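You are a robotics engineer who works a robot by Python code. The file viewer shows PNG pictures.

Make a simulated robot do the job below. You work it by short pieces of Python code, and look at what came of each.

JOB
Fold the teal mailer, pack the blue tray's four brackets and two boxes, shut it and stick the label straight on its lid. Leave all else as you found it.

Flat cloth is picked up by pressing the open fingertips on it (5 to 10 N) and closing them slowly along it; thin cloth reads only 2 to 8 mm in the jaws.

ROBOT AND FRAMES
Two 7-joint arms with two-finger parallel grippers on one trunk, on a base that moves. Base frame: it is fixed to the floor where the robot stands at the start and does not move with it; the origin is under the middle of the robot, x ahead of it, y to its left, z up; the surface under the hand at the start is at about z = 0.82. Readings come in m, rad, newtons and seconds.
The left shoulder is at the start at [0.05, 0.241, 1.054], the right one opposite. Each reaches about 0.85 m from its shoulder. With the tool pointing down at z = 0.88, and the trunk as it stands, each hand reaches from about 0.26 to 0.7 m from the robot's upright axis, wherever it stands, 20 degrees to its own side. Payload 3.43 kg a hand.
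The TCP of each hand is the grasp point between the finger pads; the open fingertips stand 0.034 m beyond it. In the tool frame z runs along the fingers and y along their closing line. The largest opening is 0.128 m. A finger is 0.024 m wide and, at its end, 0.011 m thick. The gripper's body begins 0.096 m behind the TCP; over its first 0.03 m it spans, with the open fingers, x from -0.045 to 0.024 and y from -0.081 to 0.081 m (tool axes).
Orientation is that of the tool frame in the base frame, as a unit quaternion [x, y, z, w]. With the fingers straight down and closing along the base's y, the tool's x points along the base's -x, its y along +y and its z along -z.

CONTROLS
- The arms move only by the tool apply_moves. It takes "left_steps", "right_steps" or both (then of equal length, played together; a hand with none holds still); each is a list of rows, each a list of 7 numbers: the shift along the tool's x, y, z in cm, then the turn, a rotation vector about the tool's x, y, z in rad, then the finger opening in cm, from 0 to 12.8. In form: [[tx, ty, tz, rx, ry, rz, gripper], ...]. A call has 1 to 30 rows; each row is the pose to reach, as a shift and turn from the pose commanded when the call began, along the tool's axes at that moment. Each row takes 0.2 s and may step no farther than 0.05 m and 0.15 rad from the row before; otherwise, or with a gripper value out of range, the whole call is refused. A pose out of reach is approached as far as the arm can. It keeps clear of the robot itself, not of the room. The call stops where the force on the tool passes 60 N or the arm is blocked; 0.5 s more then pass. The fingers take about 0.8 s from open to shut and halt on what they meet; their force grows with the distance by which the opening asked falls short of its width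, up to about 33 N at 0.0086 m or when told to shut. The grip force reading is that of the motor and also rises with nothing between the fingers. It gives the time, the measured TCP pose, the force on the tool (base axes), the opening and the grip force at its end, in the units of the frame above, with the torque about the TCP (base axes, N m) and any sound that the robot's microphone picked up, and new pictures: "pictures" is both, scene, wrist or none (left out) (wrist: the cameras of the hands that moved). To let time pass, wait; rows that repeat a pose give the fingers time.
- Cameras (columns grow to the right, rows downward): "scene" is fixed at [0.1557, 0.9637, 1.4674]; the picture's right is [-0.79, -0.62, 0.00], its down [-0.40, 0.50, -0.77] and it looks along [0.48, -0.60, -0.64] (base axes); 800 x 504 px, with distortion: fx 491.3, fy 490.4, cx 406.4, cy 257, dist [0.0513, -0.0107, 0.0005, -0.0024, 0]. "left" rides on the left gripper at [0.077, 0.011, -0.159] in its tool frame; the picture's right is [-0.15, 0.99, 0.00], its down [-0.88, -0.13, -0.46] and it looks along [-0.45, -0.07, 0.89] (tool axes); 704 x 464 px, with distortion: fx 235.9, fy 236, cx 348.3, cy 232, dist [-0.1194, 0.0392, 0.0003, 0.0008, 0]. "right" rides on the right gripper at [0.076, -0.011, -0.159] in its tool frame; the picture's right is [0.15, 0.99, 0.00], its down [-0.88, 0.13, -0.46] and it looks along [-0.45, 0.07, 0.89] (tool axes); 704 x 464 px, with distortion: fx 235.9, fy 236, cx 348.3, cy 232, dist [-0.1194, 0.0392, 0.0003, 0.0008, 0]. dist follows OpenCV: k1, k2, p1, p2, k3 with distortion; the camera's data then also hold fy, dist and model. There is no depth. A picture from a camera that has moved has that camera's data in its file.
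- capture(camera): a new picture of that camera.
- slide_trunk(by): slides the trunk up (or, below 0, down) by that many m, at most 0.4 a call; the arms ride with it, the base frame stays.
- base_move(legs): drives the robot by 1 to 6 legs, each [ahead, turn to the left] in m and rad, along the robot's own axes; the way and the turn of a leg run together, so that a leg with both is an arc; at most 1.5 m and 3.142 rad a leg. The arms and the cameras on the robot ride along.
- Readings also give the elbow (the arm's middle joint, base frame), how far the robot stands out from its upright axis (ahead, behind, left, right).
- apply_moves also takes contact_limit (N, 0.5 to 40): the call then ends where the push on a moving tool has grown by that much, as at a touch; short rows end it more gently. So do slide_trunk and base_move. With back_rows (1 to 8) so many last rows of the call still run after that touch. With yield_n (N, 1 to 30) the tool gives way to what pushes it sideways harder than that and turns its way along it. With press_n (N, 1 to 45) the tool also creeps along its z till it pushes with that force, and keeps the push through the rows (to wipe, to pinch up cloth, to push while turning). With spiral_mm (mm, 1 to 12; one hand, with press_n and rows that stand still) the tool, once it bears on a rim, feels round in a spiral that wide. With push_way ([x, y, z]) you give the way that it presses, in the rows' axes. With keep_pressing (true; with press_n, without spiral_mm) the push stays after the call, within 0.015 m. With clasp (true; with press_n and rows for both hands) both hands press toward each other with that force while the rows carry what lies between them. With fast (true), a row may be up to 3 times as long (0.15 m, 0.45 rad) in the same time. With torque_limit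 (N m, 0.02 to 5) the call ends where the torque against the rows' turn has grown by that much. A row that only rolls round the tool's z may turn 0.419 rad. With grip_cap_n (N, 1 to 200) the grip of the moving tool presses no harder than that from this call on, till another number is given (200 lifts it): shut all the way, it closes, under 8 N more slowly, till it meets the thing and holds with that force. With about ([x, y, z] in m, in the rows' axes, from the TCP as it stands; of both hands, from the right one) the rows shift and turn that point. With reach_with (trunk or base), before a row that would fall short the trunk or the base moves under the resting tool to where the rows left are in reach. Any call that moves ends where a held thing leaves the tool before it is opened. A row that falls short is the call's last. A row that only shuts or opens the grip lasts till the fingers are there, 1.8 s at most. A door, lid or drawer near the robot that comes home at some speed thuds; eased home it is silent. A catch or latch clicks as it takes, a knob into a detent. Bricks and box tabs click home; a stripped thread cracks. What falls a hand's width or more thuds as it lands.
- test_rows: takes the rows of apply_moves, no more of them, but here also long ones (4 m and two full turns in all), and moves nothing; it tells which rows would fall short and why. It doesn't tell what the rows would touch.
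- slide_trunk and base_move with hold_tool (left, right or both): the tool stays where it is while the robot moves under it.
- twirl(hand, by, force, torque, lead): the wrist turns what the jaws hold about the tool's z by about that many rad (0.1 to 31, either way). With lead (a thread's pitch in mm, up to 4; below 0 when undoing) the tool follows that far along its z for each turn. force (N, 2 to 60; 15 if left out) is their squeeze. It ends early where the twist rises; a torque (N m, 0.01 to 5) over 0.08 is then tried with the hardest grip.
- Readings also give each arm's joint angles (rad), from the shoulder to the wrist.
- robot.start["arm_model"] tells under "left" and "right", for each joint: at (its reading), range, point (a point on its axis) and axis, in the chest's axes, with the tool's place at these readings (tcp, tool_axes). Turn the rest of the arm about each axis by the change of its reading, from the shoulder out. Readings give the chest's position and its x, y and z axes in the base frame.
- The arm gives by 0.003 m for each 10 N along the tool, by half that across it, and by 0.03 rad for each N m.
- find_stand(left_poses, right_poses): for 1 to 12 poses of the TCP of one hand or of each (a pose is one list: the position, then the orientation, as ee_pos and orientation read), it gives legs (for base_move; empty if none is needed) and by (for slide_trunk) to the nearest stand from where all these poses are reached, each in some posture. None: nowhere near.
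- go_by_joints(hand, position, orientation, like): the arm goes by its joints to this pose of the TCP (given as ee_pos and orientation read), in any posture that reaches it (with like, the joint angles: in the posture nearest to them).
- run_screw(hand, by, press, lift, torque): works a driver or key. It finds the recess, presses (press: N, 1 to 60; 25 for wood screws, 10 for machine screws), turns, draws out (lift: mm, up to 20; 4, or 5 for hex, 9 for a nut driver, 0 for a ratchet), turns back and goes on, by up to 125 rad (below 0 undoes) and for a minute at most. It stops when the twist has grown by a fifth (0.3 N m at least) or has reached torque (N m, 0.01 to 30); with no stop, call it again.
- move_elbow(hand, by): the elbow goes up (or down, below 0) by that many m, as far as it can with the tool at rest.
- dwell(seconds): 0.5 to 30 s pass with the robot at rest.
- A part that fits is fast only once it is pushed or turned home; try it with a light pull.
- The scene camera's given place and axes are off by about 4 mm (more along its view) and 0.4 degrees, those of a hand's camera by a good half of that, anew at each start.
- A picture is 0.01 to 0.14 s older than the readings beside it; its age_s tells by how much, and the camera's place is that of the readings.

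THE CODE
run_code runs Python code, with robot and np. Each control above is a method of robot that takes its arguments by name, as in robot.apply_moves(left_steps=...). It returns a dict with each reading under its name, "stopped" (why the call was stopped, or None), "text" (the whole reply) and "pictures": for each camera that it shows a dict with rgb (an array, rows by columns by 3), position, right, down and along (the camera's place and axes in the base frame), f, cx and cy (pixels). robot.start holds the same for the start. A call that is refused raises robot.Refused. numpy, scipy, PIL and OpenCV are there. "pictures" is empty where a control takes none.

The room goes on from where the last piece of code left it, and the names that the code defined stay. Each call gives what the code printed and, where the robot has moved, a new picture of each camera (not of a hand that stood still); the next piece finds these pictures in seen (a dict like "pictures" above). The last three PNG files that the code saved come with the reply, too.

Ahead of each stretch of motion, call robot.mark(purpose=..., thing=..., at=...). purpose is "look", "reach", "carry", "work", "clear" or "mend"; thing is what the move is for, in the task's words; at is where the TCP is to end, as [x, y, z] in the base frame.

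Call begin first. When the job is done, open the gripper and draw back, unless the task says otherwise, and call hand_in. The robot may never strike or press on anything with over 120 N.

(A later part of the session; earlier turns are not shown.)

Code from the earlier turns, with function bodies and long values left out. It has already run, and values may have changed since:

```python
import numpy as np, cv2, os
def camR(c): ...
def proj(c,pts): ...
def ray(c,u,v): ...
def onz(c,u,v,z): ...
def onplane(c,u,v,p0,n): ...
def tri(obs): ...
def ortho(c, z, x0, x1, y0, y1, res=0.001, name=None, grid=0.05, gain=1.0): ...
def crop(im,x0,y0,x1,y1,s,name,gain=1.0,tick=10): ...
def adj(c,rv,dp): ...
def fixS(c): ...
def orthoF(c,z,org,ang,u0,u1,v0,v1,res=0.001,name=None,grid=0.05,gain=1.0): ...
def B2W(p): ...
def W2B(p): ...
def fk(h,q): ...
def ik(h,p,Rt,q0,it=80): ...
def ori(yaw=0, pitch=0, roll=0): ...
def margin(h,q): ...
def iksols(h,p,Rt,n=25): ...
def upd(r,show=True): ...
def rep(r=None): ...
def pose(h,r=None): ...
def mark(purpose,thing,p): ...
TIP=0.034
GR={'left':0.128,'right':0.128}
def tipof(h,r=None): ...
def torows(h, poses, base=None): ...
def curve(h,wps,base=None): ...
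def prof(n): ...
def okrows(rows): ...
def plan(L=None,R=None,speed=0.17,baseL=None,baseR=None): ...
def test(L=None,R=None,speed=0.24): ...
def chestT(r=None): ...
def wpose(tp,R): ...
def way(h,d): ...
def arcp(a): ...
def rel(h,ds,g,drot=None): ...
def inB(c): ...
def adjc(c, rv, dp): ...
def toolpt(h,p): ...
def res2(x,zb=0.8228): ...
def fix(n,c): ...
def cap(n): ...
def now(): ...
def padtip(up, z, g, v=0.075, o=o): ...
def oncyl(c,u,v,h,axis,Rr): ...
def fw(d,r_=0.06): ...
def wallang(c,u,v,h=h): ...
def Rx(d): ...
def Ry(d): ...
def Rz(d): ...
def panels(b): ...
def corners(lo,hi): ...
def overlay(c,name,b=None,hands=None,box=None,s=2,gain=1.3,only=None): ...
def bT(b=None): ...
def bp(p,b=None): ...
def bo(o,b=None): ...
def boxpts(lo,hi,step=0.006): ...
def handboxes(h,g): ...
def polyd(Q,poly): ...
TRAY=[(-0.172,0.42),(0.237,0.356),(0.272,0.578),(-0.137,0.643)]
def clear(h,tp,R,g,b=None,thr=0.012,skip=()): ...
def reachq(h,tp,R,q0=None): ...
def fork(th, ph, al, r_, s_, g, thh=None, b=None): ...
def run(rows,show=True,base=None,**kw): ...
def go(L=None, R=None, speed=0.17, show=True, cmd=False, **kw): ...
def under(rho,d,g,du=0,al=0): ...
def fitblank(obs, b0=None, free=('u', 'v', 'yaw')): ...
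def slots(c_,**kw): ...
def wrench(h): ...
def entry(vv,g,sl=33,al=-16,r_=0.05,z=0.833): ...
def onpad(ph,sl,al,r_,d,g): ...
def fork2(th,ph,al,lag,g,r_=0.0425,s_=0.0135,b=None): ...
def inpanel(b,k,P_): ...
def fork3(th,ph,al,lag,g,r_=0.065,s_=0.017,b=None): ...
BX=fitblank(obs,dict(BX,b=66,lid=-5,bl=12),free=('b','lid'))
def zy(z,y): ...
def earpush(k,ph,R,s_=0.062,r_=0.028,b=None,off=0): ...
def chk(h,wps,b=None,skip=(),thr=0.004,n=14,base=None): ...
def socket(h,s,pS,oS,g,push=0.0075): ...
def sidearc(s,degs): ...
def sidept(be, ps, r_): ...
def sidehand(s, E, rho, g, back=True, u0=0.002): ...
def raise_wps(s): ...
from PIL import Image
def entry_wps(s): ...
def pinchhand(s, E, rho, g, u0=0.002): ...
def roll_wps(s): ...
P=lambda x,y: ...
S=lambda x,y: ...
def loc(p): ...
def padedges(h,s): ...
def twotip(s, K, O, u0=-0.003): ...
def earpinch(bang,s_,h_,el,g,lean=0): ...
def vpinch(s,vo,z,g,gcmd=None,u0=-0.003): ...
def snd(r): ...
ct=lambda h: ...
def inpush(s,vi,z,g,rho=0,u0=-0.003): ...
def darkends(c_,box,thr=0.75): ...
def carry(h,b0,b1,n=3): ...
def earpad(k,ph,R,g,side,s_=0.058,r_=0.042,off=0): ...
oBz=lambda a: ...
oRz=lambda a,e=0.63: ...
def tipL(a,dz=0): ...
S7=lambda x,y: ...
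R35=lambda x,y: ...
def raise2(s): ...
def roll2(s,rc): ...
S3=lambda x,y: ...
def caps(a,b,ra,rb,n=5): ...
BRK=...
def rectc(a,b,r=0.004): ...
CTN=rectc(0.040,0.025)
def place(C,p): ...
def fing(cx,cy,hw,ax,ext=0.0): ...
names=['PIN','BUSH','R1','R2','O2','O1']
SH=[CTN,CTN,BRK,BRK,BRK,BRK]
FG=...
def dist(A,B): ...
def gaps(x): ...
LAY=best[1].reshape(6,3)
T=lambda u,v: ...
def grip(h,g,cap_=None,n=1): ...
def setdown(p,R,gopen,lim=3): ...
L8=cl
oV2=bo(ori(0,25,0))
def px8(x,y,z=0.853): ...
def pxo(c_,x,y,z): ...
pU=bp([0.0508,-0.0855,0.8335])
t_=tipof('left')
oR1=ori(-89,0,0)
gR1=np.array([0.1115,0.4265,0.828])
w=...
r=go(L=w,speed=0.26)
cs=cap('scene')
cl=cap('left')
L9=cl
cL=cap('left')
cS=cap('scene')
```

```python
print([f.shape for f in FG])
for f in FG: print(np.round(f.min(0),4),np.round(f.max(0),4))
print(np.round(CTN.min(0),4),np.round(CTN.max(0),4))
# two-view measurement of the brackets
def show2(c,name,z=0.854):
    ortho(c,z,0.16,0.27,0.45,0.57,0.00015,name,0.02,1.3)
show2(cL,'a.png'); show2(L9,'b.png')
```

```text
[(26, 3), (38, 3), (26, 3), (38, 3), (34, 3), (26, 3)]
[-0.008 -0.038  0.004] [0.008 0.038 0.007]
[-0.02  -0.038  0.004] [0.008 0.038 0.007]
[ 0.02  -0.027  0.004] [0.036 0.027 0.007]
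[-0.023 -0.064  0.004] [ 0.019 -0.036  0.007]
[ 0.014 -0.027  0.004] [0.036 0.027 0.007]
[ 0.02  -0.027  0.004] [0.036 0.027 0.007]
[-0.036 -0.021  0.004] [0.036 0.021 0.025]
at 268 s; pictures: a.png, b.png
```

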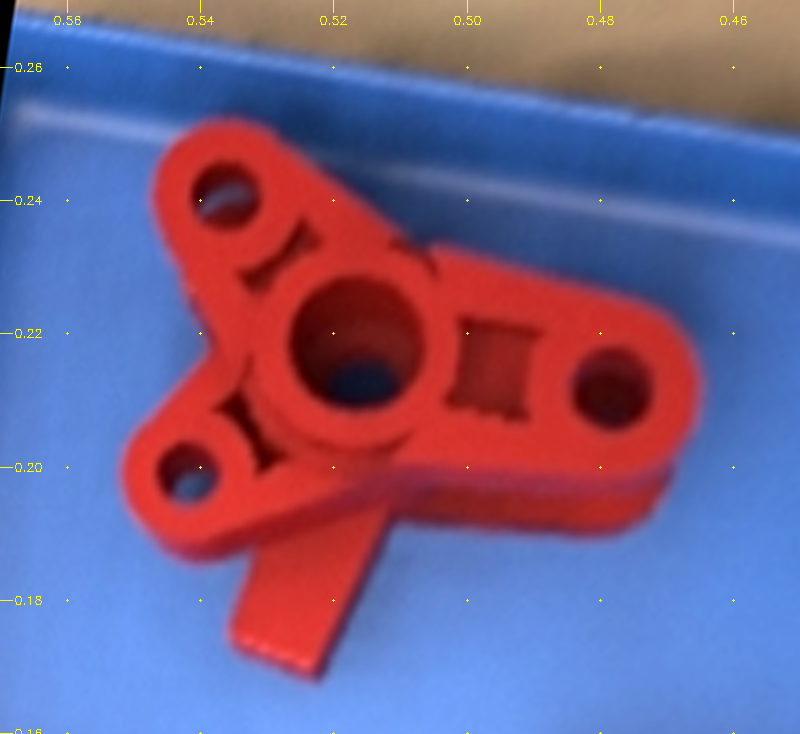

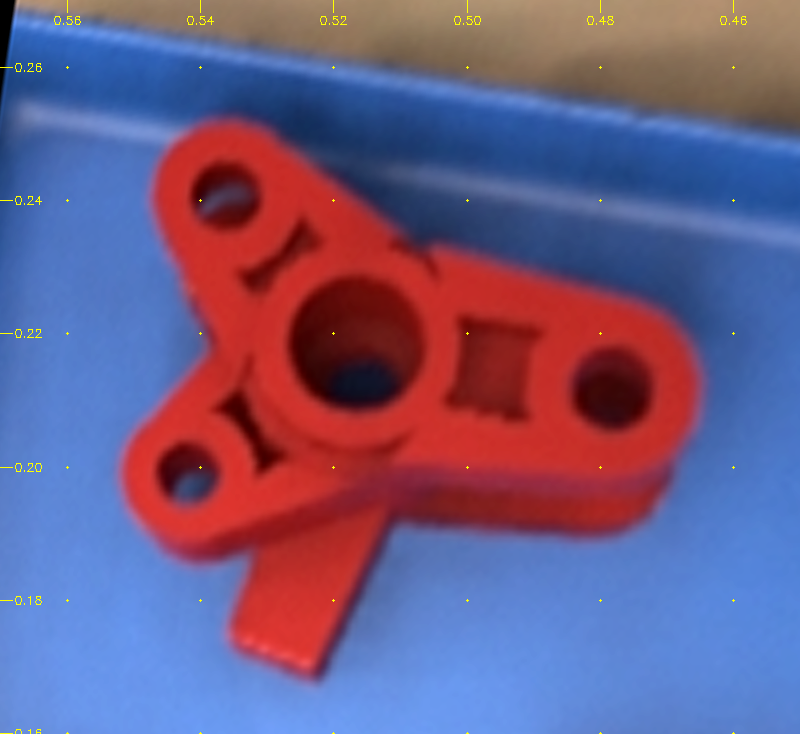

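```python
from scipy.optimize import minimize
FG[3]=fing(0.0106,-0.0108,0.045,np.radians(110.9),0.02)
fixed=np.array([[-0.039,-0.085,0],[0.045,-0.0855,0]])
def gaps2(x):
    P_=np.vstack([fixed,x.reshape(4,3)]); S_=[place(SH[i],P_[i]) for i in range(6)]; F_=[place(FG[i],P_[i]) for i in range(6)]; g=[]
    for i in range(2,6):
        A=S_[i]; g+=[0.0905-(A[:,0]+A[:,2]).max(),0.0905+(A[:,0]-A[:,2]).min()-0.004,0.1346-(A[:,1]+A[:,2]).max()-0.004]
        A=F_[i]; g+=[0.0905-(A[:,0]+A[:,2]).max(),0.0905+(A[:,0]-A[:,2]).min(),0.1346-(A[:,1]+A[:,2]).max()]
        for j in range(i): g+=[dist(S_[i],S_[j]),dist(F_[i],S_[j])+0.001]
    return np.array(g)
def opt(x0,bnds):
    z0=np.r_[x0.ravel(),gaps2(x0.ravel()).min()]
    sc=np.r_[np.tile([100,100,3],4),100]
    r=minimize(lambda z:-z[-1],z0*sc,constraints={'type':'ineq','fun':lambda z:100*gaps2((z/sc)[:-1])-z[-1]},bounds=[(a*s,b*s) for (a,b),s in zip(bnds+[(-1,1)],sc)],method='SLSQP',options={'maxiter':40})
    x=(r.x/sc)[:-1]; return gaps2(x).min(),x.reshape(4,3)
rad=np.radians; res=[]; rng=np.random.default_rng(0)
import time; t0=time.time()
for name,x0 in (('R2 backleft',np.array([[-0.035,0.087,rad(-105)],[0.045,0.075,rad(-110)],[0.035,-0.01,0],[-0.035,0.0,rad(180)]])),
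                ('R2 backmid',np.array([[-0.035,0.087,rad(-105)],[0.045,0.015,rad(-110)],[0.035,0.09,0],[-0.035,0.0,rad(180)]])),
                ('R2 backleft b',np.array([[-0.035,0.087,rad(-105)],[0.045,0.075,rad(-110)],[0.035,-0.01,0],[-0.035,0.0,rad(-90)]])),
                ('R2 backmid b',np.array([[-0.035,0.087,rad(-105)],[0.045,0.015,rad(-110)],[0.035,0.09,0],[-0.035,0.0,rad(-90)]]))):
    b=[(-.07,.07),(-.1,.12),(rad(-200),rad(-10)),(-.07,.07),(-.1,.12),(rad(-140),rad(-80)),(-.07,.07),(-.1,.12),(rad(-35),rad(35)),(-.07,.07),(-.1,.12),(x0[3,2]-1,x0[3,2]+1)]
    for k in range(2):
        g,x=opt(x0+rng.normal(size=(4,3))*[0.004,0.004,0.2]*k,b); res.append((g,name,x)); print(name,round(g,4),np.round(x[:,:2],3).tolist(),np.round(np.degrees(x[:,2])),round(time.time()-t0,1))
```

```text
R2 backleft 0.0053 [[-0.039, 0.086], [0.048, 0.068], [0.033, -0.006], [-0.029, 0.006]] [-123. -118.    2.  183.] 0.7
R2 backleft 0.0053 [[-0.039, 0.086], [0.047, 0.067], [0.033, -0.006], [-0.029, 0.002]] [-123. -121.    6.  186.] 1.2
R2 backmid 0.0031 [[-0.037, 0.089], [0.047, 0.009], [0.035, 0.099], [-0.031, -0.003]] [-112. -112.    2.  182.] 1.9
R2 backmid 0.0037 [[-0.034, 0.095], [0.041, 0.021], [0.035, 0.099], [-0.035, -0.004]] [-94. -89.   2. 208.] 2.5
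R2 backleft b 0.0059 [[-0.031, 0.091], [0.046, 0.071], [0.033, -0.005], [-0.032, 0.009]] [ -90. -113.   -2.  -95.] 3.1
R2 backleft b 0.0068 [[-0.03, 0.09], [0.036, 0.063], [0.035, -0.007], [-0.03, -0.002]] [ -88. -125.   23.  -82.] 3.8
R2 backmid b 0.0057 [[-0.038, 0.08], [0.03, 0.019], [0.033, 0.097], [-0.04, -0.005]] [-126.  -98.    2.  -48.] 4.9
R2 backmid b 0.0043 [[-0.034, 0.084], [0.043, 0.023], [0.034, 0.098], [-0.033, 0.001]] [-102.  -80.    2.  -76.] 5.6
at 268 s; pictures: none, as the robot has not moved
```

```python
LAY2=res[5][2].copy()
gR1=np.array([0.111,0.428,0.828])
mark('reach','red bracket',gR1+[0,0,TIP])
r=go(L=[(gR1,oR1,0.046)],speed=0.12,cmd=True)
print(wrench('left'))
r=grip('left',0.0,16)
print(tipof('left'),wrench('left'))
```

```text
t 268.8 stopped: None
 l tcp[0.1127 0.4282 0.8614] tip[0.1127 0.4281 0.8274] z[ 0.003 -0.003 -1.   ] y[1.    0.017 0.002] F[ 0.7 -0.9  0.8] gap 0.0457 gf 0.1 q[ 1.61  0.73 -1.49  0.83  1.52 -1.66 -1.46]
 r tcp[-0.0314 -0.2268  1.0192] tip[-0.0313 -0.2207  0.9857] z[ 0.003  0.178 -0.984] y[-0.002  0.984  0.178] F[1.1 0.4 0.2] gap 0.0 gf 25.3 q[ 2.08  0.88 -1.65  1.66 -1.1   1.72 -2.3 ]
 >> left joints allow a turn about the tool's z of: [1.396, -4.363]
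(array([ 0.7259, -0.8793,  0.8   ]), array([-0.0076,  0.0119, -0.01  ]))
t 270.1 stopped: None
 l tcp[0.1126 0.4282 0.8614] tip[0.1126 0.4281 0.8274] z[-0.    -0.003 -1.   ] y[ 1.     0.017 -0.   ] F[0.2 0.2 0.1] gap 0.0264 gf 16.5 q[ 1.61  0.73 -1.49  0.83  1.52 -1.66 -1.46]
 r tcp[-0.0313 -0.2268  1.0189] tip[-0.0312 -0.2208  0.9854] z[ 0.003  0.176 -0.984] y[-0.002  0.984  0.176] F[ 0.3 -0.3  0.6] gap 0.0 gf 25.5 q[ 2.08  0.88 -1.65  1.66 -1.1   1.72 -2.3 ]
 >> left joints allow a turn about the tool's z of: [1.396, -4.363]
[0.1126 0.4281 0.8274] (array([0.2388, 0.1516, 0.1   ]), array([ 0.038 ,  0.0325, -0.05  ]))
at 270 s; pictures: scene, left
```

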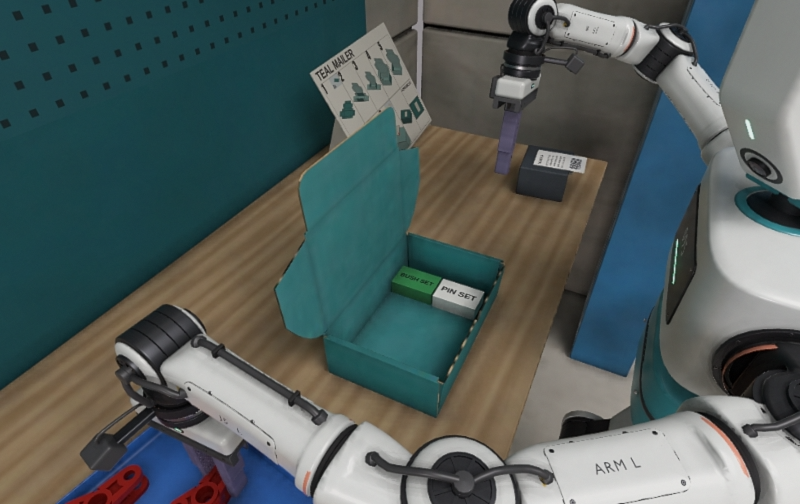

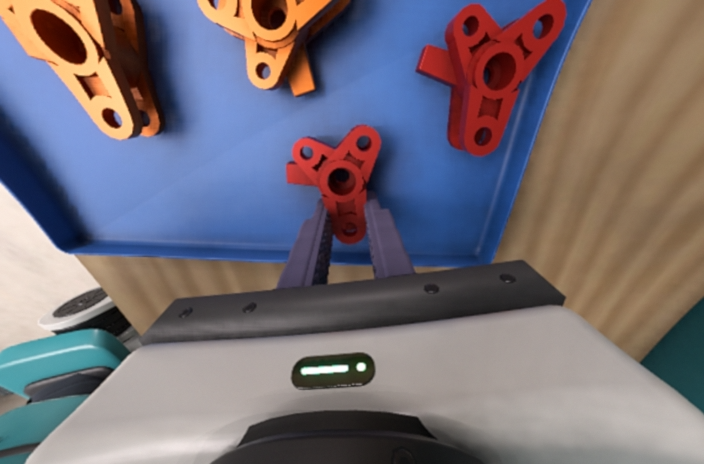

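```python
L10=cap('left')
a=ortho(L10,0.854,-0.10,0.28,0.39,0.61,0.0005,None,0.02,1.2); b=ortho(cL,0.854,-0.10,0.28,0.39,0.61,0.0005,None,0.02,1.2)
Image.fromarray(np.hstack([a,b])).save('a.png')
pR1=np.array([-0.0305,0.1395,0.828]); oP=ori(-88,0,0)
W=[([0.105,0.428,0.875],oR1,0.0),([0.035,0.40,0.93],oR1,0.0),([-0.025,0.28,0.945],oP,0.0),([-0.0305,0.165,0.942],oP,0.0),(pR1+[0,0,0.085],oP,0.0),(pR1+[0,0,0.006],oP,0.0)]
chk('left',[(w[0],w[1],0.027) for w in W],BX,thr=0.012,n=30)
test(L=W)
```

```text
0.03 [0.111 0.428 0.846] ik 0.0 [('tip+1', 'tray', 0), ('fin+1', 'tray', 9), ('tip-1', 'tray', 0), ('fin-1', 'tray', 9)]
0.07 [0.108 0.428 0.863] ik 0.0 [('tip+1', 'tray', 0), ('tip-1', 'tray', 0)]
1.0 [-0.03   0.14   0.834] ik 0.0 [('tip+1', 'base', 11), ('tip-1', 'base', 11)]
every row is in reach
at 270 s; pictures: scene, a.png
```

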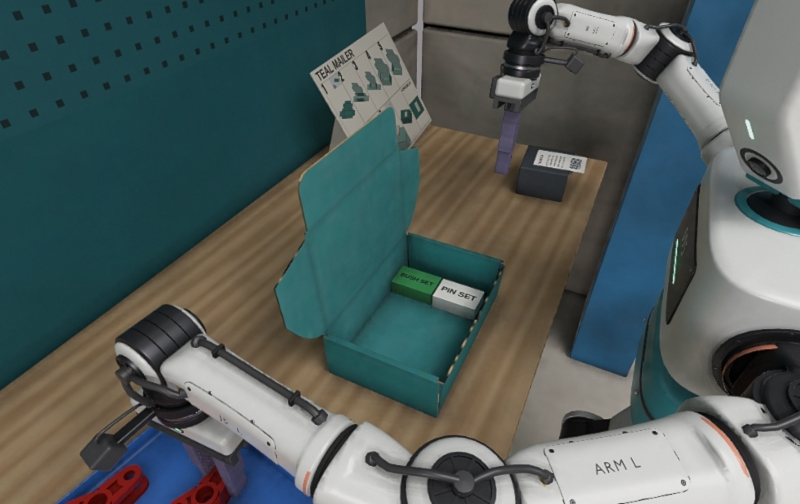

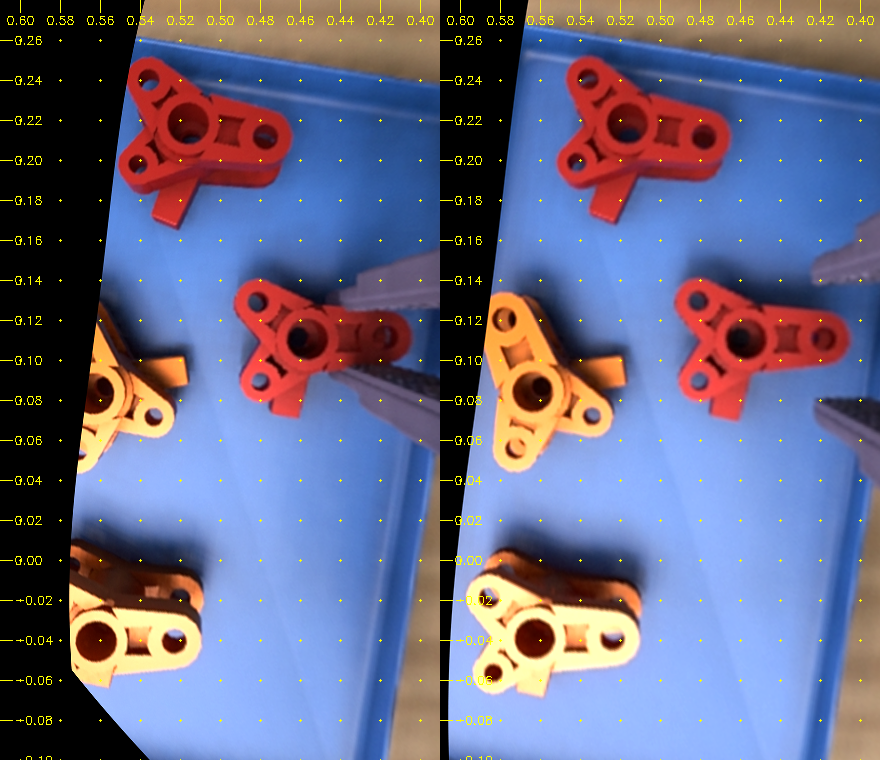

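```python
mark('carry','red bracket',pR1+[0,0,TIP])
r=go(L=W,speed=0.24,cmd=True)
print(wrench('left'))
if not r['stopped']:
    r=setdown(pR1,oP,0.034); print(wrench('left'), loc(tipof('left')))
```

```text
t 273.9 stopped: None
 l tcp[-0.0287  0.1404  0.8687] tip[-0.0287  0.1403  0.8347] z[ 0.003 -0.003 -1.   ] y[1.    0.029 0.002] F[-0.3 -0.2 -0.3] gap 0.0264 gf 16.2 q[ 1.66  0.62 -1.55  1.78  1.66 -1.62 -0.38]
 r tcp[-0.0313 -0.2268  1.0189] tip[-0.0313 -0.2208  0.9854] z[ 0.001  0.178 -0.984] y[-0.002  0.984  0.178] F[ 0.4  0.2 -0.1] gap 0.0 gf 26.1 q[ 2.07  0.88 -1.65  1.67 -1.1   1.71 -2.3 ]
 >> left joints allow a turn about the tool's z of: [2.618, -3.316]
(array([-0.2606, -0.2492, -0.3   ]), array([-0.0261, -0.0249,  0.04  ]))
t 274.6 stopped: None
 l tcp[-0.0293  0.1391  0.8608] tip[-0.0292  0.1391  0.8268] z[ 0.003 -0.    -1.   ] y[1.    0.027 0.003] F[-0.9  0.3  2.1] gap 0.0264 gf 17.0 q[ 1.65  0.62 -1.56  1.78  1.64 -1.61 -0.38]
 r tcp[-0.0314 -0.2268  1.019 ] tip[-0.0313 -0.2208  0.9855] z[ 0.003  0.176 -0.984] y[-0.002  0.984  0.176] F[-0.1  0.6 -0.3] gap 0.0 gf 25.5 q[ 2.07  0.88 -1.65  1.67 -1.1   1.71 -2.3 ]
 >> left joints allow a turn about the tool's z of: [2.618, -3.316]
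(array([-0.8566,  0.2937,  2.1   ]), array([-0.0704,  0.0977, -0.01  ])) [-0.0283  0.0596  0.0038]
at 275 s; pictures: scene, left
```

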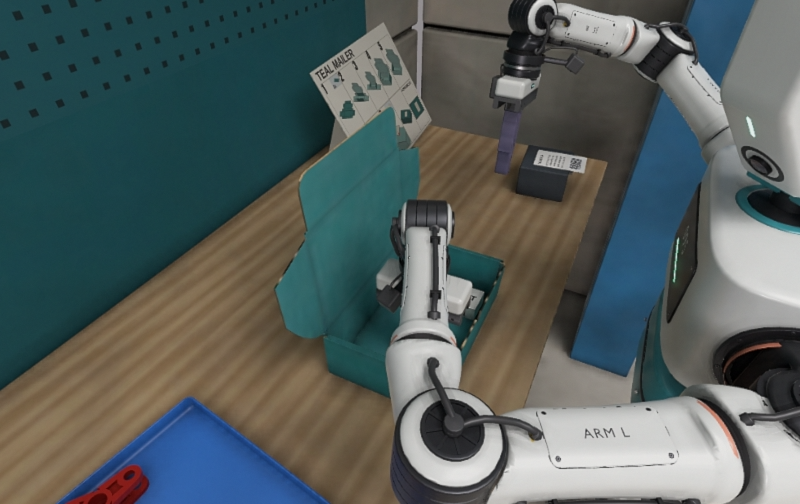

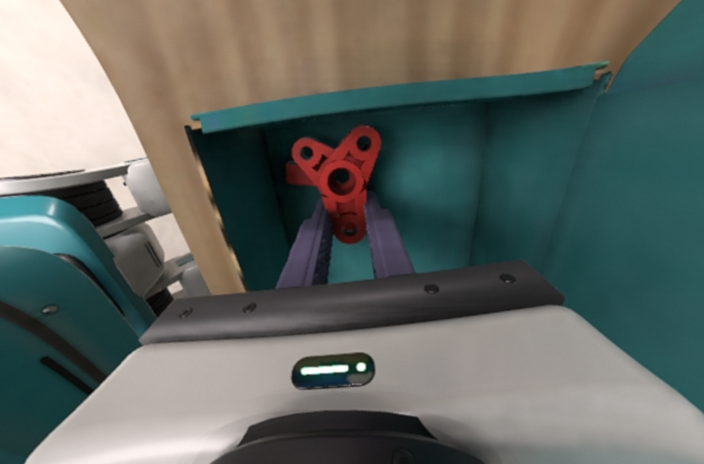

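```python
print(TRAY)
oR2=Rz(9)@ori(0,25,0)
gR2=np.array([0.212,0.5098,0.831])
p=ct('left')[0]
hR2=gR2+np.array([-0.012,-0.002,0.05])
W2=[(p+[0,0,0.05],oP,0.036),(p+[0,0.005,0.105],oP,0.04),([-0.03,0.27,0.955],ori(-65,0,0),0.06),([0.03,0.42,0.945],Rz(-20)@ori(0,12,0),0.085),([0.15,0.495,0.915],Rz(5)@ori(0,22,0),0.099),(hR2,oR2,0.099)]
chk('left',W2,BX,thr=0.015,n=30)
test(L=W2+[(gR2,oR2,0.099)])
ortho(L8,0.863,-0.15,0.32,0.33,0.70,0.0006,'a.png',0.05,1.2)
```

```text
[(-0.172, 0.42), (0.237, 0.356), (0.272, 0.578), (-0.137, 0.643)]
1.0 [0.2   0.508 0.881] ik 0.0 [('tip+1', 'tray', 13), ('tip-1', 'tray', 13)]
every row is in reach
at 275 s; pictures: scene, a.png
```

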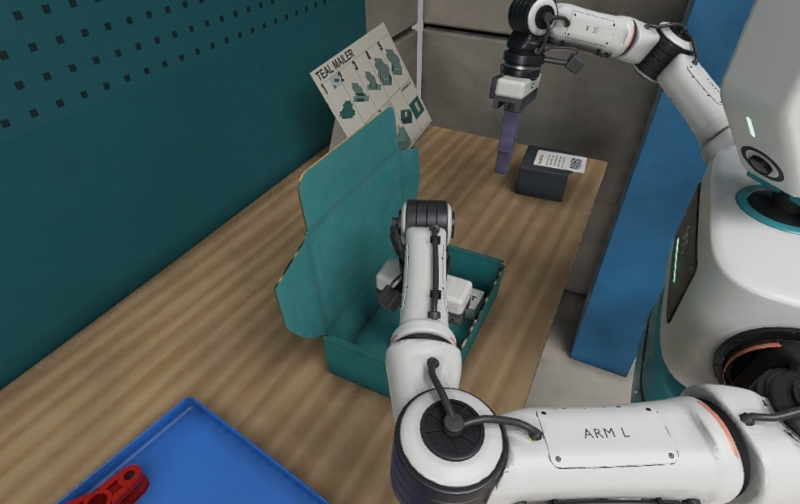

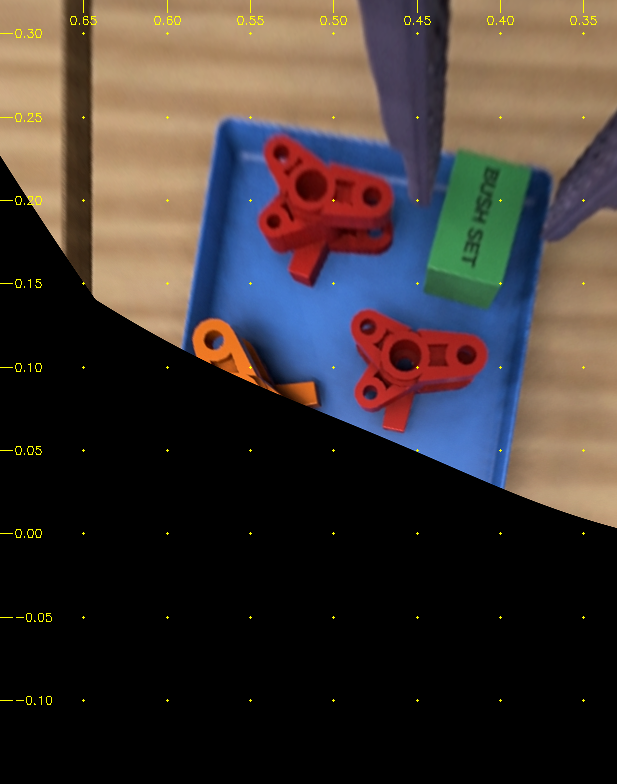

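```python
mark('clear','red bracket',p+[0,0,0.105+TIP])
grip('left',0.034)
mark('reach','red bracket',gR2-TIP*oR2[:,2])
r=go(L=W2,speed=0.26,cmd=True)
L11=cap('left')
a=ortho(L11,0.854,0.02,0.29,0.42,0.63,0.0003,'a.png',0.02,1.2)
```

```text
t 275.9 stopped: None
 l tcp[-0.0299  0.1397  0.8588] tip[-0.0299  0.1396  0.8248] z[-0.    -0.003 -1.   ] y[ 0.999  0.034 -0.   ] F[-0.3 -0.1  0. ] gap 0.034 gf 0.0 q[ 1.64  0.62 -1.56  1.78  1.64 -1.61 -0.37]
 r tcp[-0.0314 -0.2268  1.0189] tip[-0.0313 -0.2208  0.9854] z[ 0.003  0.176 -0.984] y[-0.002  0.984  0.176] F[-0.1 -0.3  0.6] gap 0.0 gf 25.6 q[ 2.07  0.88 -1.65  1.67 -1.1   1.71 -2.3 ]
 >> left joints allow a turn about the tool's z of: [2.618, -3.316]
t 281.2 stopped: None
 l tcp[0.189  0.5053 0.9126] tip[0.2031 0.5075 0.8818] z[ 0.416  0.067 -0.907] y[-0.155  0.988  0.001] F[-0.7 -0.2 -0.1] gap 0.099 gf 0.1 q[ 1.68  0.82 -1.56  0.79  1.5  -1.26  0.12]
 r tcp[-0.0314 -0.2268  1.0189] tip[-0.0313 -0.2208  0.9854] z[ 0.003  0.176 -0.984] y[-0.002  0.984  0.176] F[-0.   0.4  0.3] gap 0.0 gf 26.1 q[ 2.07  0.88 -1.65  1.67 -1.1   1.71 -2.3 ]
 >> left joints allow a turn about the tool's z of: [3.142, -2.793]
at 281 s; pictures: scene, left, a.png
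```

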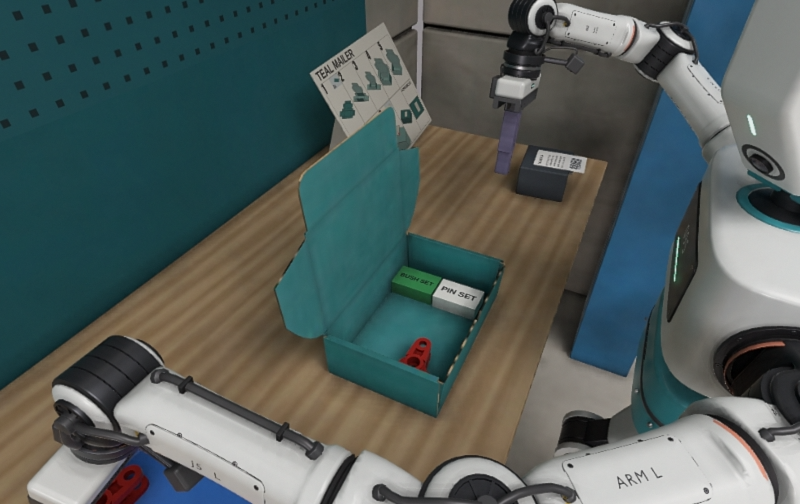

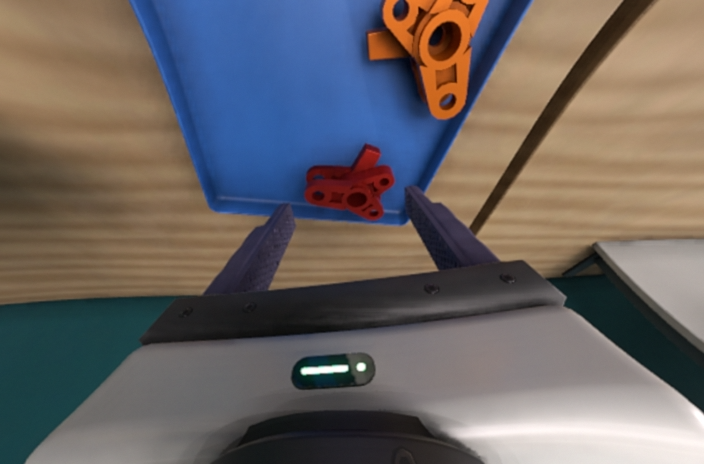

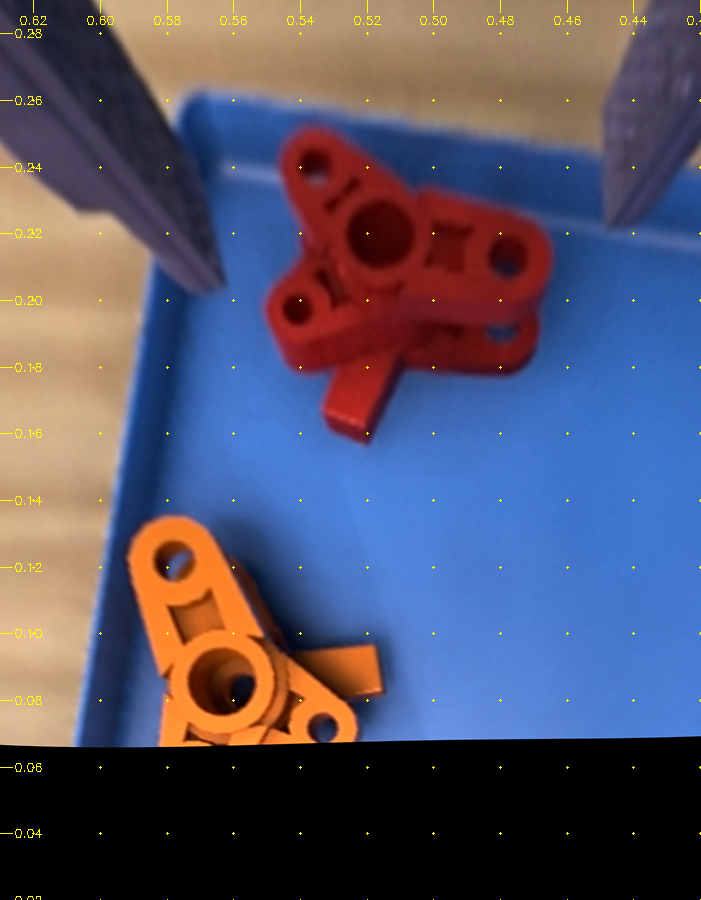

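```python
gR2=np.array([0.2095,0.5095,0.8305])
r=go(L=[(gR2,oR2,0.099)],speed=0.09,cmd=True)
print(wrench('left'))
if abs(wrench('left')[0][2])<4:
    r=grip('left',0.0,14)
    print(tipof('left'),wrench('left'))
L12=cap('left')
a=ortho(L12,0.854,0.09,0.29,0.42,0.63,0.0003,'a.png',0.02,1.4)
```

```text
t 282.3 stopped: None
 l tcp[0.1988 0.5054 0.8615] tip[0.213  0.5077 0.8307] z[ 0.416  0.067 -0.907] y[-0.155  0.988  0.001] F[ 0.9 -0.1  0.2] gap 0.099 gf 0.1 q[ 1.58  0.79 -1.54  0.73  1.5  -1.17  0.1 ]
 r tcp[-0.0314 -0.2269  1.0189] tip[-0.0313 -0.2209  0.9854] z[ 0.003  0.176 -0.984] y[-0.002  0.984  0.176] F[-0.7  0.2  0.8] gap 0.0 gf 25.7 q[ 2.07  0.88 -1.65  1.67 -1.1   1.71 -2.3 ]
 >> left joints allow a turn about the tool's z of: [2.967, -2.793]
(array([ 0.9002, -0.0985,  0.2   ]), array([ 0.0141,  0.0173, -0.01  ]))
t 283.6 stopped: None
 l tcp[0.1989 0.5054 0.8616] tip[0.2131 0.5077 0.8308] z[ 0.416  0.067 -0.907] y[-0.155  0.988  0.001] F[ 0.6 -0.9 -0.8] gap 0.0879 gf 12.6 q[ 1.58  0.79 -1.54  0.73  1.5  -1.17  0.1 ]
 r tcp[-0.0314 -0.2268  1.0189] tip[-0.0313 -0.2208  0.9854] z[ 0.003  0.176 -0.984] y[-0.002  0.984  0.176] F[-0.  -0.6  0.7] gap 0.0 gf 25.9 q[ 2.07  0.88 -1.65  1.67 -1.1   1.71 -2.3 ]
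 >> left joints allow a turn about the tool's z of: [2.967, -2.793]
[0.2131 0.5077 0.8308] (array([ 0.6283, -0.8575, -0.8   ]), array([0.0141, 0.0173, 0.03  ]))
at 284 s; pictures: scene, left, a.png
```

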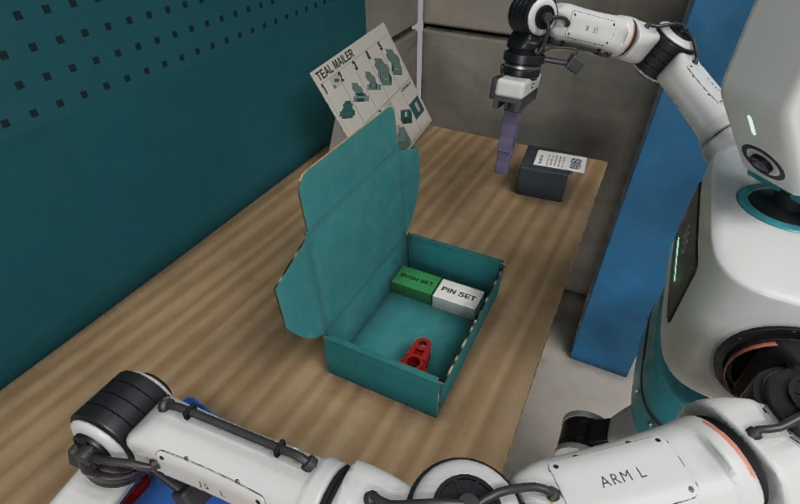

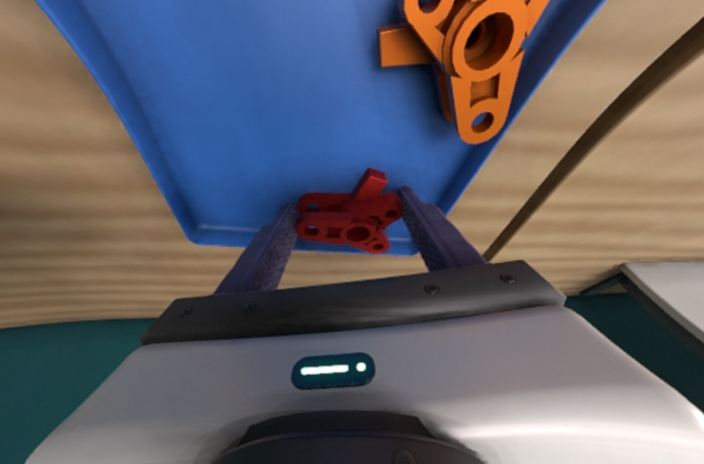

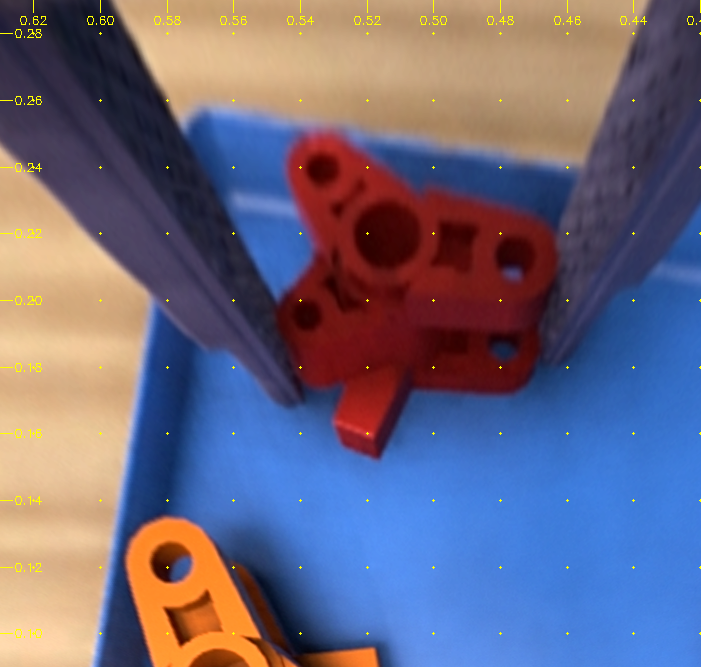

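```python
fixed3=np.array([-0.029,0.0895,rad(-88.5)])
hub2=np.array([0.2195,0.514]); ang2=-99.5; tip2=tipof('left'); Rm=pose('left')[1]
def handR2(p):
    d=np.degrees(p[2])-ang2; t=Rz(d)@np.r_[tip2[:2]-hub2,0]+[p[0],p[1],0]; t[2]=tip2[2]-0.823
    return t,Rz(d)@oR2
def g3(x):
    t,R=handR2(x[:3]); g=0.0879+0.008
    # outer near corner of the left finger at rim height
    s=(0.085-t[2]+0.005)/0.906
    q=t-s*R[:,2]+(g/2+0.017)*R[:,1]+0.012*R[:,0]
    q2=t-s*R[:,2]+(g/2+0.017)*R[:,1]-0.012*R[:,0]
    return np.r_[gaps2(np.r_[fixed3,x]),0.1346-q[1]+0.002,0.1346-q2[1]+0.002]
def opt3(x0,bnds):
    z0=np.r_[x0.ravel(),g3(x0.ravel()).min()]; sc=np.r_[np.tile([100,100,3],3),100]
    r=minimize(lambda z:-z[-1],z0*sc,constraints={'type':'ineq','fun':lambda z:100*g3((z/sc)[:-1])-z[-1]},bounds=[(a*s,b*s) for (a,b),s in zip(bnds+[(-1,1)],sc)],method='SLSQP',options={'maxiter':60})
    x=(r.x/sc)[:-1]; return g3(x).min(),x.reshape(3,3)
out=[]
for k in range(10):
    x0=LAY2[1:]+rng.normal(size=(3,3))*[0.005,0.005,0.25]*(k>0)
    b=[(-.07,.07),(-.1,.12),(rad(-145),rad(-85)),(-.07,.07),(-.1,.12),(rad(-35),rad(45)),(-.07,.07),(-.1,.12),(rad(-140),rad(-40))]
    g,x=opt3(x0,b); out.append((g,x)); print(round(g,4),np.round(x[:,:2],4).tolist(),np.round(np.degrees(x[:,2])))
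g,xb=max(out,key=lambda a:a[0])
def drawlay(P_,name):
    im=np.full((620,880,3),255,np.uint8); T=lambda x,y:(int(440-y*3000),int(310-x*3000))
    cv2.rectangle(im,T(0.0905,0.1346),T(-0.0905,-0.1346),(0,120,120),2)
    for i in range(6):
        for x,y,r_ in place(SH[i],P_[i]): cv2.circle(im,T(x,y),int(r_*3000),[(150,150,150),(0,150,0),(200,0,0),(200,0,0),(255,140,0),(255,140,0)][i],-1)
    for i in range(3,6):
        for x,y,r_ in place(FG[i],P_[i]): cv2.circle(im,T(x,y),int(r_*3000),[0,0,0,(0,0,255),(0,160,255),(160,0,255)][i],1)
    Image.fromarray(im).save(name)
drawlay(np.vstack([fixed,fixed3,xb]),'a.png'); print(handR2(xb[0]))
```

```text
0.0054 [[0.0358, 0.057], [0.0367, -0.0092], [-0.0317, -0.0029]] [-127.   27.  -83.]
0.0054 [[0.0358, 0.057], [0.0367, -0.0092], [-0.0317, -0.0029]] [-127.   27.  -83.]
0.0054 [[0.0358, 0.057], [0.0367, -0.0092], [-0.0317, -0.0029]] [-127.   27.  -83.]
0.0054 [[0.0358, 0.057], [0.0367, -0.0092], [-0.0317, -0.0029]] [-127.   27.  -83.]
0.0054 [[0.0358, 0.057], [0.0367, -0.0092], [-0.0317, -0.0029]] [-127.   27.  -83.]
0.0054 [[0.0358, 0.057], [0.0367, -0.0092], [-0.0317, -0.0029]] [-127.   27.  -83.]
0.0054 [[0.0358, 0.057], [0.0367, -0.0092], [-0.0317, -0.0029]] [-127.   27.  -83.]
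0.0055 [[0.0325, 0.0549], [0.0364, -0.0143], [-0.0389, -0.0067]] [-130.   44. -123.]
0.0054 [[0.0358, 0.057], [0.0367, -0.0092], [-0.0317, -0.0029]] [-127.   27.  -83.]
0.0054 [[0.0358, 0.057], [0.0367, -0.0092], [-0.0317, -0.0029]] [-127.   27.  -83.]
(array([0.0238, 0.0527, 0.0078]), array([[-0.8437,  0.3653,  0.3934],
       [ 0.3311,  0.9309, -0.1544],
       [-0.4226,  0.    , -0.9063]]))
at 284 s; pictures: a.png
```

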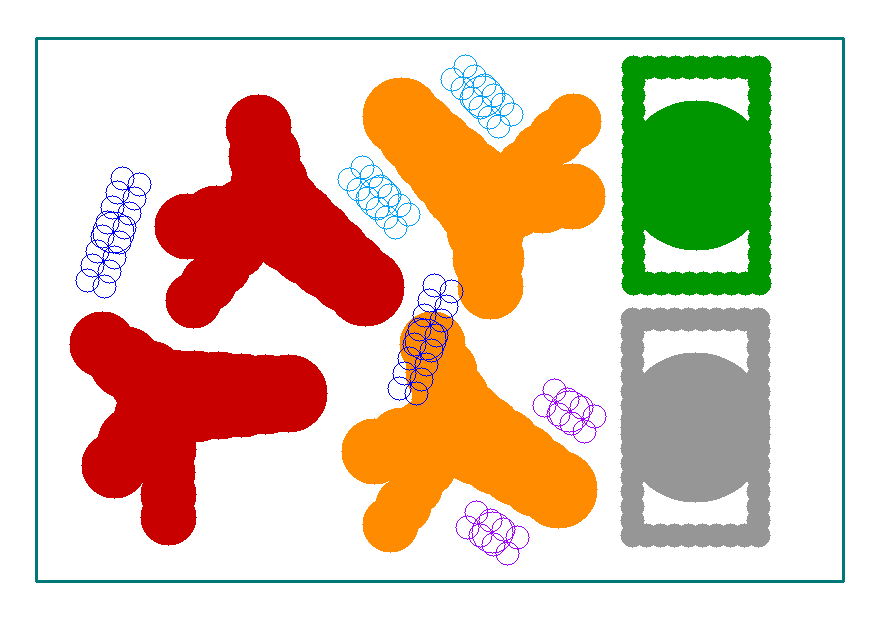

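```python
xb=out[0][1]
t,Rp=handR2(xb[0]); pR2=bp(t)-[0.0012,0,0]; print(pR2)
p=ct('left')[0]
W3=[(p+[-0.004,-0.001,0.04],oR2,0.0),([0.13,0.48,0.92],Rz(4)@ori(0,25,0),0.0),([0.02,0.38,0.945],Rz(-8)@ori(0,25,0),0.0),([0.008,0.24,0.95],Rp,0.0),([pR2[0]-0.004,pR2[1]+0.015,0.942],Rp,0.0),(pR2+[0,0,0.08],Rp,0.0),(pR2+[0,0,0.006],Rp,0.0)]
GR['left']=0.088
chk('left',[(w[0],w[1],0.088) for w in W3],BX,thr=0.012,n=36)
GR['left']=0.0
test(L=W3)
```

```text
[0.0251 0.1337 0.0078]
0.03 [0.206 0.508 0.87 ] ik 0.0 [('tip+1', 'tray', 2), ('tip-1', 'tray', 2)]
0.44 [0.022 0.144 0.897] ik 0.0 [('tip+1', 'tl', 11), ('fin+1', 'stl', 8), ('fin+1', 'tl', 9)]
0.47 [0.023 0.142 0.871] ik 0.0 [('tip+1', 'tl', 11), ('fin+1', 'bl', 12), ('fin+1', 'stl', 5), ('fin+1', 'tl', 3)]
0.5 [0.023 0.141 0.84 ] ik 0.0 [('tip+1', 'tl', 12), ('fin+1', 'bl', 10), ('fin+1', 'sl', 9), ('fin+1', 'stl', 2), ('fin+1', 'tl', 0)]
0.53 [0.023 0.14  0.806] ik 0.0 [('tip+1', 'table', -19), ('tip+1', 'base', 0), ('fin+1', 'table', 4), ('fin+1', 'base', 1), ('fin+1', 'fl', 5), ('fin+1', 'bl', 10), ('fin+1', 'sl', 6), ('fin+1', 'stl', 0), ('fin+1', 'tl', 0), ('tip-1', 'table', -19), ('tip-1', 'base', 0), ('fin-1', 'table', 4), ('fin-1', 'base', 1), ('rail', 'fl', 8), ('rail', 'sl', 6), ('rail', 'stl', 3), ('rail', 'tl', 6)]
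0.56 [0.024 0.139 0.767] ik 0.0 [('tip+1', 'table', -58), ('fin+1', 'table', -34), ('fin+1', 'base', 0), ('fin+1', 'fl', 1), ('fin+1', 'bl', 10), ('fin+1', 'sl', 3), ('fin+1', 'stl', 5), ('fin+1', 'tl', 0), ('tip-1', 'table', -58), ('fin-1', 'table', -34), ('fin-1', 'base', 0), ('rail', 'fl', 0), ('rail', 'bl', 9), ('rail', 'sl', 0), ('rail', 'stl', 1), ('rail', 'tl', 0), ('house', 'f', 9), ('house', 'fl', 0), ('house', 'sl', 0), ('house', 'stl', 0), ('house', 'tl', 0), ('neck', 'stl', 10), ('neck', 'tl', 11), ('cam', 'f', 3), ('cam', 'tl', 11)]
0.58 [0.024 0.138 0.725] ik 0.0 [('tip+1', 'table', -100), ('fin+1', 'table', -76), ('fin+1', 'base', 0), ('fin+1', 'fl', 2), ('fin+1', 'bl', 11), ('fin+1', 'sl', 4), ('fin+1', 'tl', 0), ('tip-1', 'table', -100), ('fin-1', 'table', -76), ('fin-1', 'base', 0), ('rail', 'base', 10), ('rail', 'fl', 0), ('rail', 'bl', 9), ('rail', 'sl', 0), ('rail', 'tl', 0), ('house', 'f', 1), ('house', 'fl', 0), ('house', 'sl', 0), ('house', 'stl', 5), ('house', 'tl', 0), ('neck', 'f', 0), ('neck', 'fl', 7), ('neck', 'sl', 9), ('neck', 'stl', 2), ('neck', 'tl', 0), ('wrist', 'stl', 10), ('cam', 'f', 1)]
0.61 [0.024 0.137 0.681] ik 0.0 [('tip+1', 'table', -144), ('fin+1', 'table', -121), ('fin+1', 'base', 4), ('fin+1', 'tl', 11), ('tip-1', 'table', -144), ('fin-1', 'table', -121), ('fin-1', 'base', 4), ('rail', 'table', -32), ('rail', 'base', 0), ('rail', 'sl', 9), ('rail', 'tl', 3), ('house', 'table', -21), ('house', 'base', 0), ('house', 'f', 0), ('house', 'fl', 0), ('house', 'sl', 0), ('house', 'tl', 0), ('motor', 'table', 4), ('motor', 'base', 1), ('neck', 'table', 11), ('neck', 'base', 8), ('neck', 'f', 0), ('neck', 'fl', 4), ('neck', 'sl', 7), ('neck', 'stl', 11), ('neck', 'tl', 0), ('wrist', 'f', 0), ('wrist', 'fl', 0), ('wrist', 'sl', 3), ('wrist',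 'stl', 0), ('wrist', 'tl', 0), ('cam', 'table', -15), ('cam', 'base', 7), ('cam', 'f', 4)]
0.64 [0.024 0.137 0.634] ik 0.0 [('tip+1', 'table', -191), ('fin+1', 'table', -168), ('tip-1', 'table', -191), ('fin-1', 'table', -168), ('rail', 'table', -79), ('house', 'table', -68), ('house', 'base', 7), ('motor', 'table', -43), ('motor', 'base', 0), ('neck', 'table', -36), ('neck', 'base', 0), ('neck', 'f', 0), ('neck', 'fl', 5), ('neck', 'sl', 7), ('neck', 'tl', 0), ('wrist', 'table', 8), ('wrist', 'base', 5), ('wrist', 'f', 0), ('wrist', 'fl', 0), ('wrist', 'sl', 3), ('wrist', 'stl', 1), ('wrist', 'tl', 0), ('cam', 'table', -62)]
0.67 [0.024 0.136 0.585] ik 0.0 [('tip+1', 'table', -240), ('fin+1', 'table', -217), ('tip-1', 'table', -240), ('fin-1', 'table', -217), ('rail', 'table', -127), ('house', 'table', -117), ('motor', 'table', -92), ('neck', 'table', -84), ('neck', 'base', 0), ('wrist', 'table', -41), ('wrist', 'base', 0), ('wrist', 'f', 0), ('wrist', 'fl', 2), ('wrist', 'sl', 4), ('wrist', 'tl', 0), ('cam', 'table', -111)]
0.69 [0.025 0.135 0.535] ik 0.0 [('tip+1', 'table', -290), ('fin+1', 'table', -267), ('tip-1', 'table', -290), ('fin-1', 'table', -267), ('rail', 'table', -178), ('house', 'table', -168), ('motor', 'table', -142), ('neck', 'table', -135), ('wrist', 'table', -91), ('wrist', 'base', 0), ('wrist', 'f', 0), ('wrist', 'fl', 9), ('wrist', 'sl', 8), ('wrist', 'tl', 2), ('cam', 'table', -161)]
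0.72 [0.025 0.135 0.483] ik 0.0001 [('tip+1', 'table', -342), ('fin+1', 'table', -318), ('tip-1', 'table', -342), ('fin-1', 'table', -318), ('rail', 'table', -229), ('house', 'table', -219), ('motor', 'table', -193), ('neck', 'table', -186), ('wrist', 'table', -142), ('cam', 'table', -212)]
0.75 [0.025 0.135 0.432] ik 0.0001 [('tip+1', 'table', -394), ('fin+1', 'table', -370), ('tip-1', 'table', -394), ('fin-1', 'table', -370), ('rail', 'table', -281), ('house', 'table', -271), ('motor', 'table', -245), ('neck', 'table', -238), ('wrist', 'table', -194), ('cam', 'table', -264)]
0.78 [0.025 0.134 0.38 ] ik 0.0 [('tip+1', 'table', -445), ('fin+1', 'table', -422), ('tip-1', 'table', -445), ('fin-1', 'table', -422), ('rail', 'table', -333), ('house', 'table', -322), ('motor', 'table', -297), ('neck', 'table', -290), ('wrist', 'table', -246), ('cam', 'table', -316)]
0.81 [0.025 0.134 0.328] ik 0.0002 [('tip+1', 'table', -497), ('fin+1', 'table', -473), ('tip-1', 'table', -497), ('fin-1', 'table', -473), ('rail', 'table', -384), ('house', 'table', -374), ('motor', 'table', -348), ('neck', 'table', -341), ('wrist', 'table', -297), ('cam', 'table', -367)]
0.83 [0.025 0.134 0.278] ik 0.0356 [('tip+1', 'table', -547), ('fin+1', 'table', -524), ('tip-1', 'table', -547), ('fin-1', 'table', -524), ('rail', 'table', -434), ('house', 'table', -424), ('motor', 'table', -399), ('neck', 'table', -391), ('wrist', 'table', -348), ('cam', 'table', -418)]
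0.86 [0.025 0.134 0.229] ik 0.0769 [('tip+1', 'table', -596), ('fin+1', 'table', -573), ('tip-1', 'table', -596), ('fin-1', 'table', -573), ('rail', 'table', -484), ('house', 'table', -473), ('motor', 'table', -448), ('neck', 'table', -441), ('wrist', 'table', -397), ('cam', 'table', -467)]
0.89 [0.025 0.134 0.181] ik 0.1392 [('tip+1', 'table', -644), ('fin+1', 'table', -620), ('tip-1', 'table', -644), ('fin-1', 'table', -620), ('rail', 'table', -531), ('house', 'table', -521), ('motor', 'table', -495), ('neck', 'table', -488), ('wrist', 'table', -444), ('cam', 'table', -514)]
0.92 [0.025 0.134 0.136] ik 0.1719 [('tip+1', 'table', -689), ('fin+1', 'table', -665), ('tip-1', 'table', -689), ('fin-1', 'table', -665), ('rail', 'table', -576), ('house', 'table', -566), ('motor', 'table', -540), ('neck', 'table', -533), ('wrist', 'table', -489), ('cam', 'table', -559)]
0.94 [0.025 0.134 0.094] ik 0.1999 [('tip+1', 'table', -731), ('fin+1', 'table', -707), ('tip-1', 'table', -731), ('fin-1', 'table', -707), ('rail', 'table', -618), ('house', 'table', -608), ('motor', 'table', -583), ('neck', 'table', -575), ('wrist', 'table', -531), ('cam', 'table', -602)]
0.97 [0.025 0.134 0.054] ik 0.2367 [('tip+1', 'table', -771), ('fin+1', 'table', -748), ('tip-1', 'table', -771), ('fin-1', 'table', -748), ('rail', 'table', -658), ('house', 'table', -648), ('motor', 'table', -623), ('neck', 'table', -615), ('wrist', 'table', -572), ('cam', 'table', -642)]
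1.0 [0.025 0.134 0.014] ik 0.2719 [('tip+1', 'table', -811), ('fin+1', 'table', -788), ('tip-1', 'table', -811), ('fin-1', 'table', -788), ('rail', 'table', -699), ('house', 'table', -688), ('motor', 'table', -663), ('neck', 'table', -656), ('wrist', 'table', -612), ('cam', 'table', -682)]
left hand would fall short: row 24, 25, 26, 27, 28, 29, 30 (row 24: the arm is stretched; short by 0.011 m and 0.0 rad; no clear posture reaches the last pose from here; with reach_with the robot looks for a place from which the rows are in reach)
at 284 s; pictures: scene
```

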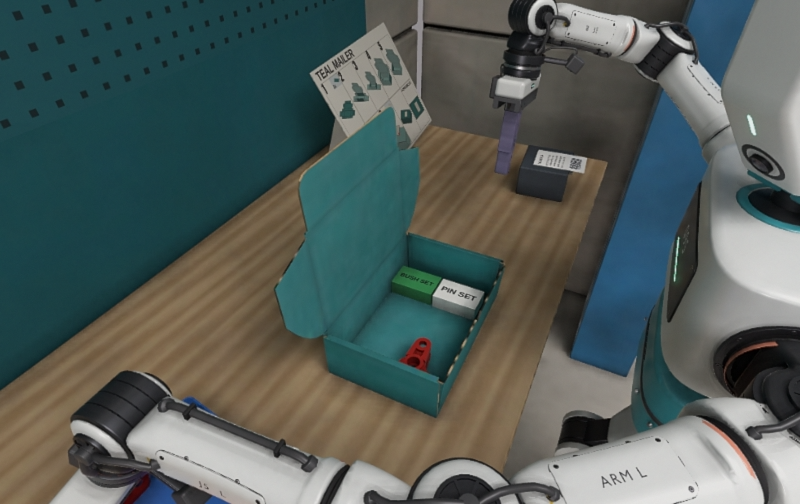

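```python
def l2b(t): return Rz(BX['yaw'])@np.asarray(t,float)+[BX['u'],BX['v'],0.823]
pR2=l2b(t)-[0.0015,0,0]; print(pR2)
W3=[(p+[-0.004,-0.001,0.04],oR2,0.0),([0.13,0.48,0.92],Rz(4)@ori(0,25,0),0.0),([0.02,0.38,0.945],Rz(-8)@ori(0,25,0),0.0),([0.008,0.24,0.95],Rp,0.0),([pR2[0]-0.004,pR2[1]+0.015,0.942],Rp,0.0),(pR2+[0,0,0.08],Rp,0.0),(pR2+[0,0,0.006],Rp,0.0)]
GR['left']=0.088
chk('left',[(w[0],w[1],0.088) for w in W3],BX,thr=0.012,n=36)
GR['left']=0.0
test(L=W3)
```

```text
[0.0248 0.1337 0.8308]
0.03 [0.211 0.508 0.85 ] ik 0.0 [('tip+1', 'tray', 0), ('fin+1', 'tray', 5), ('tip-1', 'tray', 0), ('fin-1', 'tray', 5)]
0.06 [0.207 0.508 0.866] ik 0.0 [('tip+1', 'tray', 0), ('tip-1', 'tray', 0)]
0.08 [0.201 0.508 0.879] ik 0.0 [('tip+1', 'tray', 11), ('tip-1', 'tray', 11)]
0.94 [0.025 0.134 0.873] ik 0.0 [('fin+1', 'tl', 11)]
0.97 [0.025 0.134 0.855] ik 0.0 [('fin+1', 'stl', 11), ('fin+1', 'tl', 9)]
1.0 [0.025 0.134 0.837] ik 0.0 [('tip+1', 'table', 12), ('tip+1', 'base', 9), ('fin+1', 'stl', 9), ('fin+1', 'tl', 6), ('tip-1', 'table', 12), ('tip-1', 'base', 9)]
every row is in reach
at 284 s; pictures: scene
```

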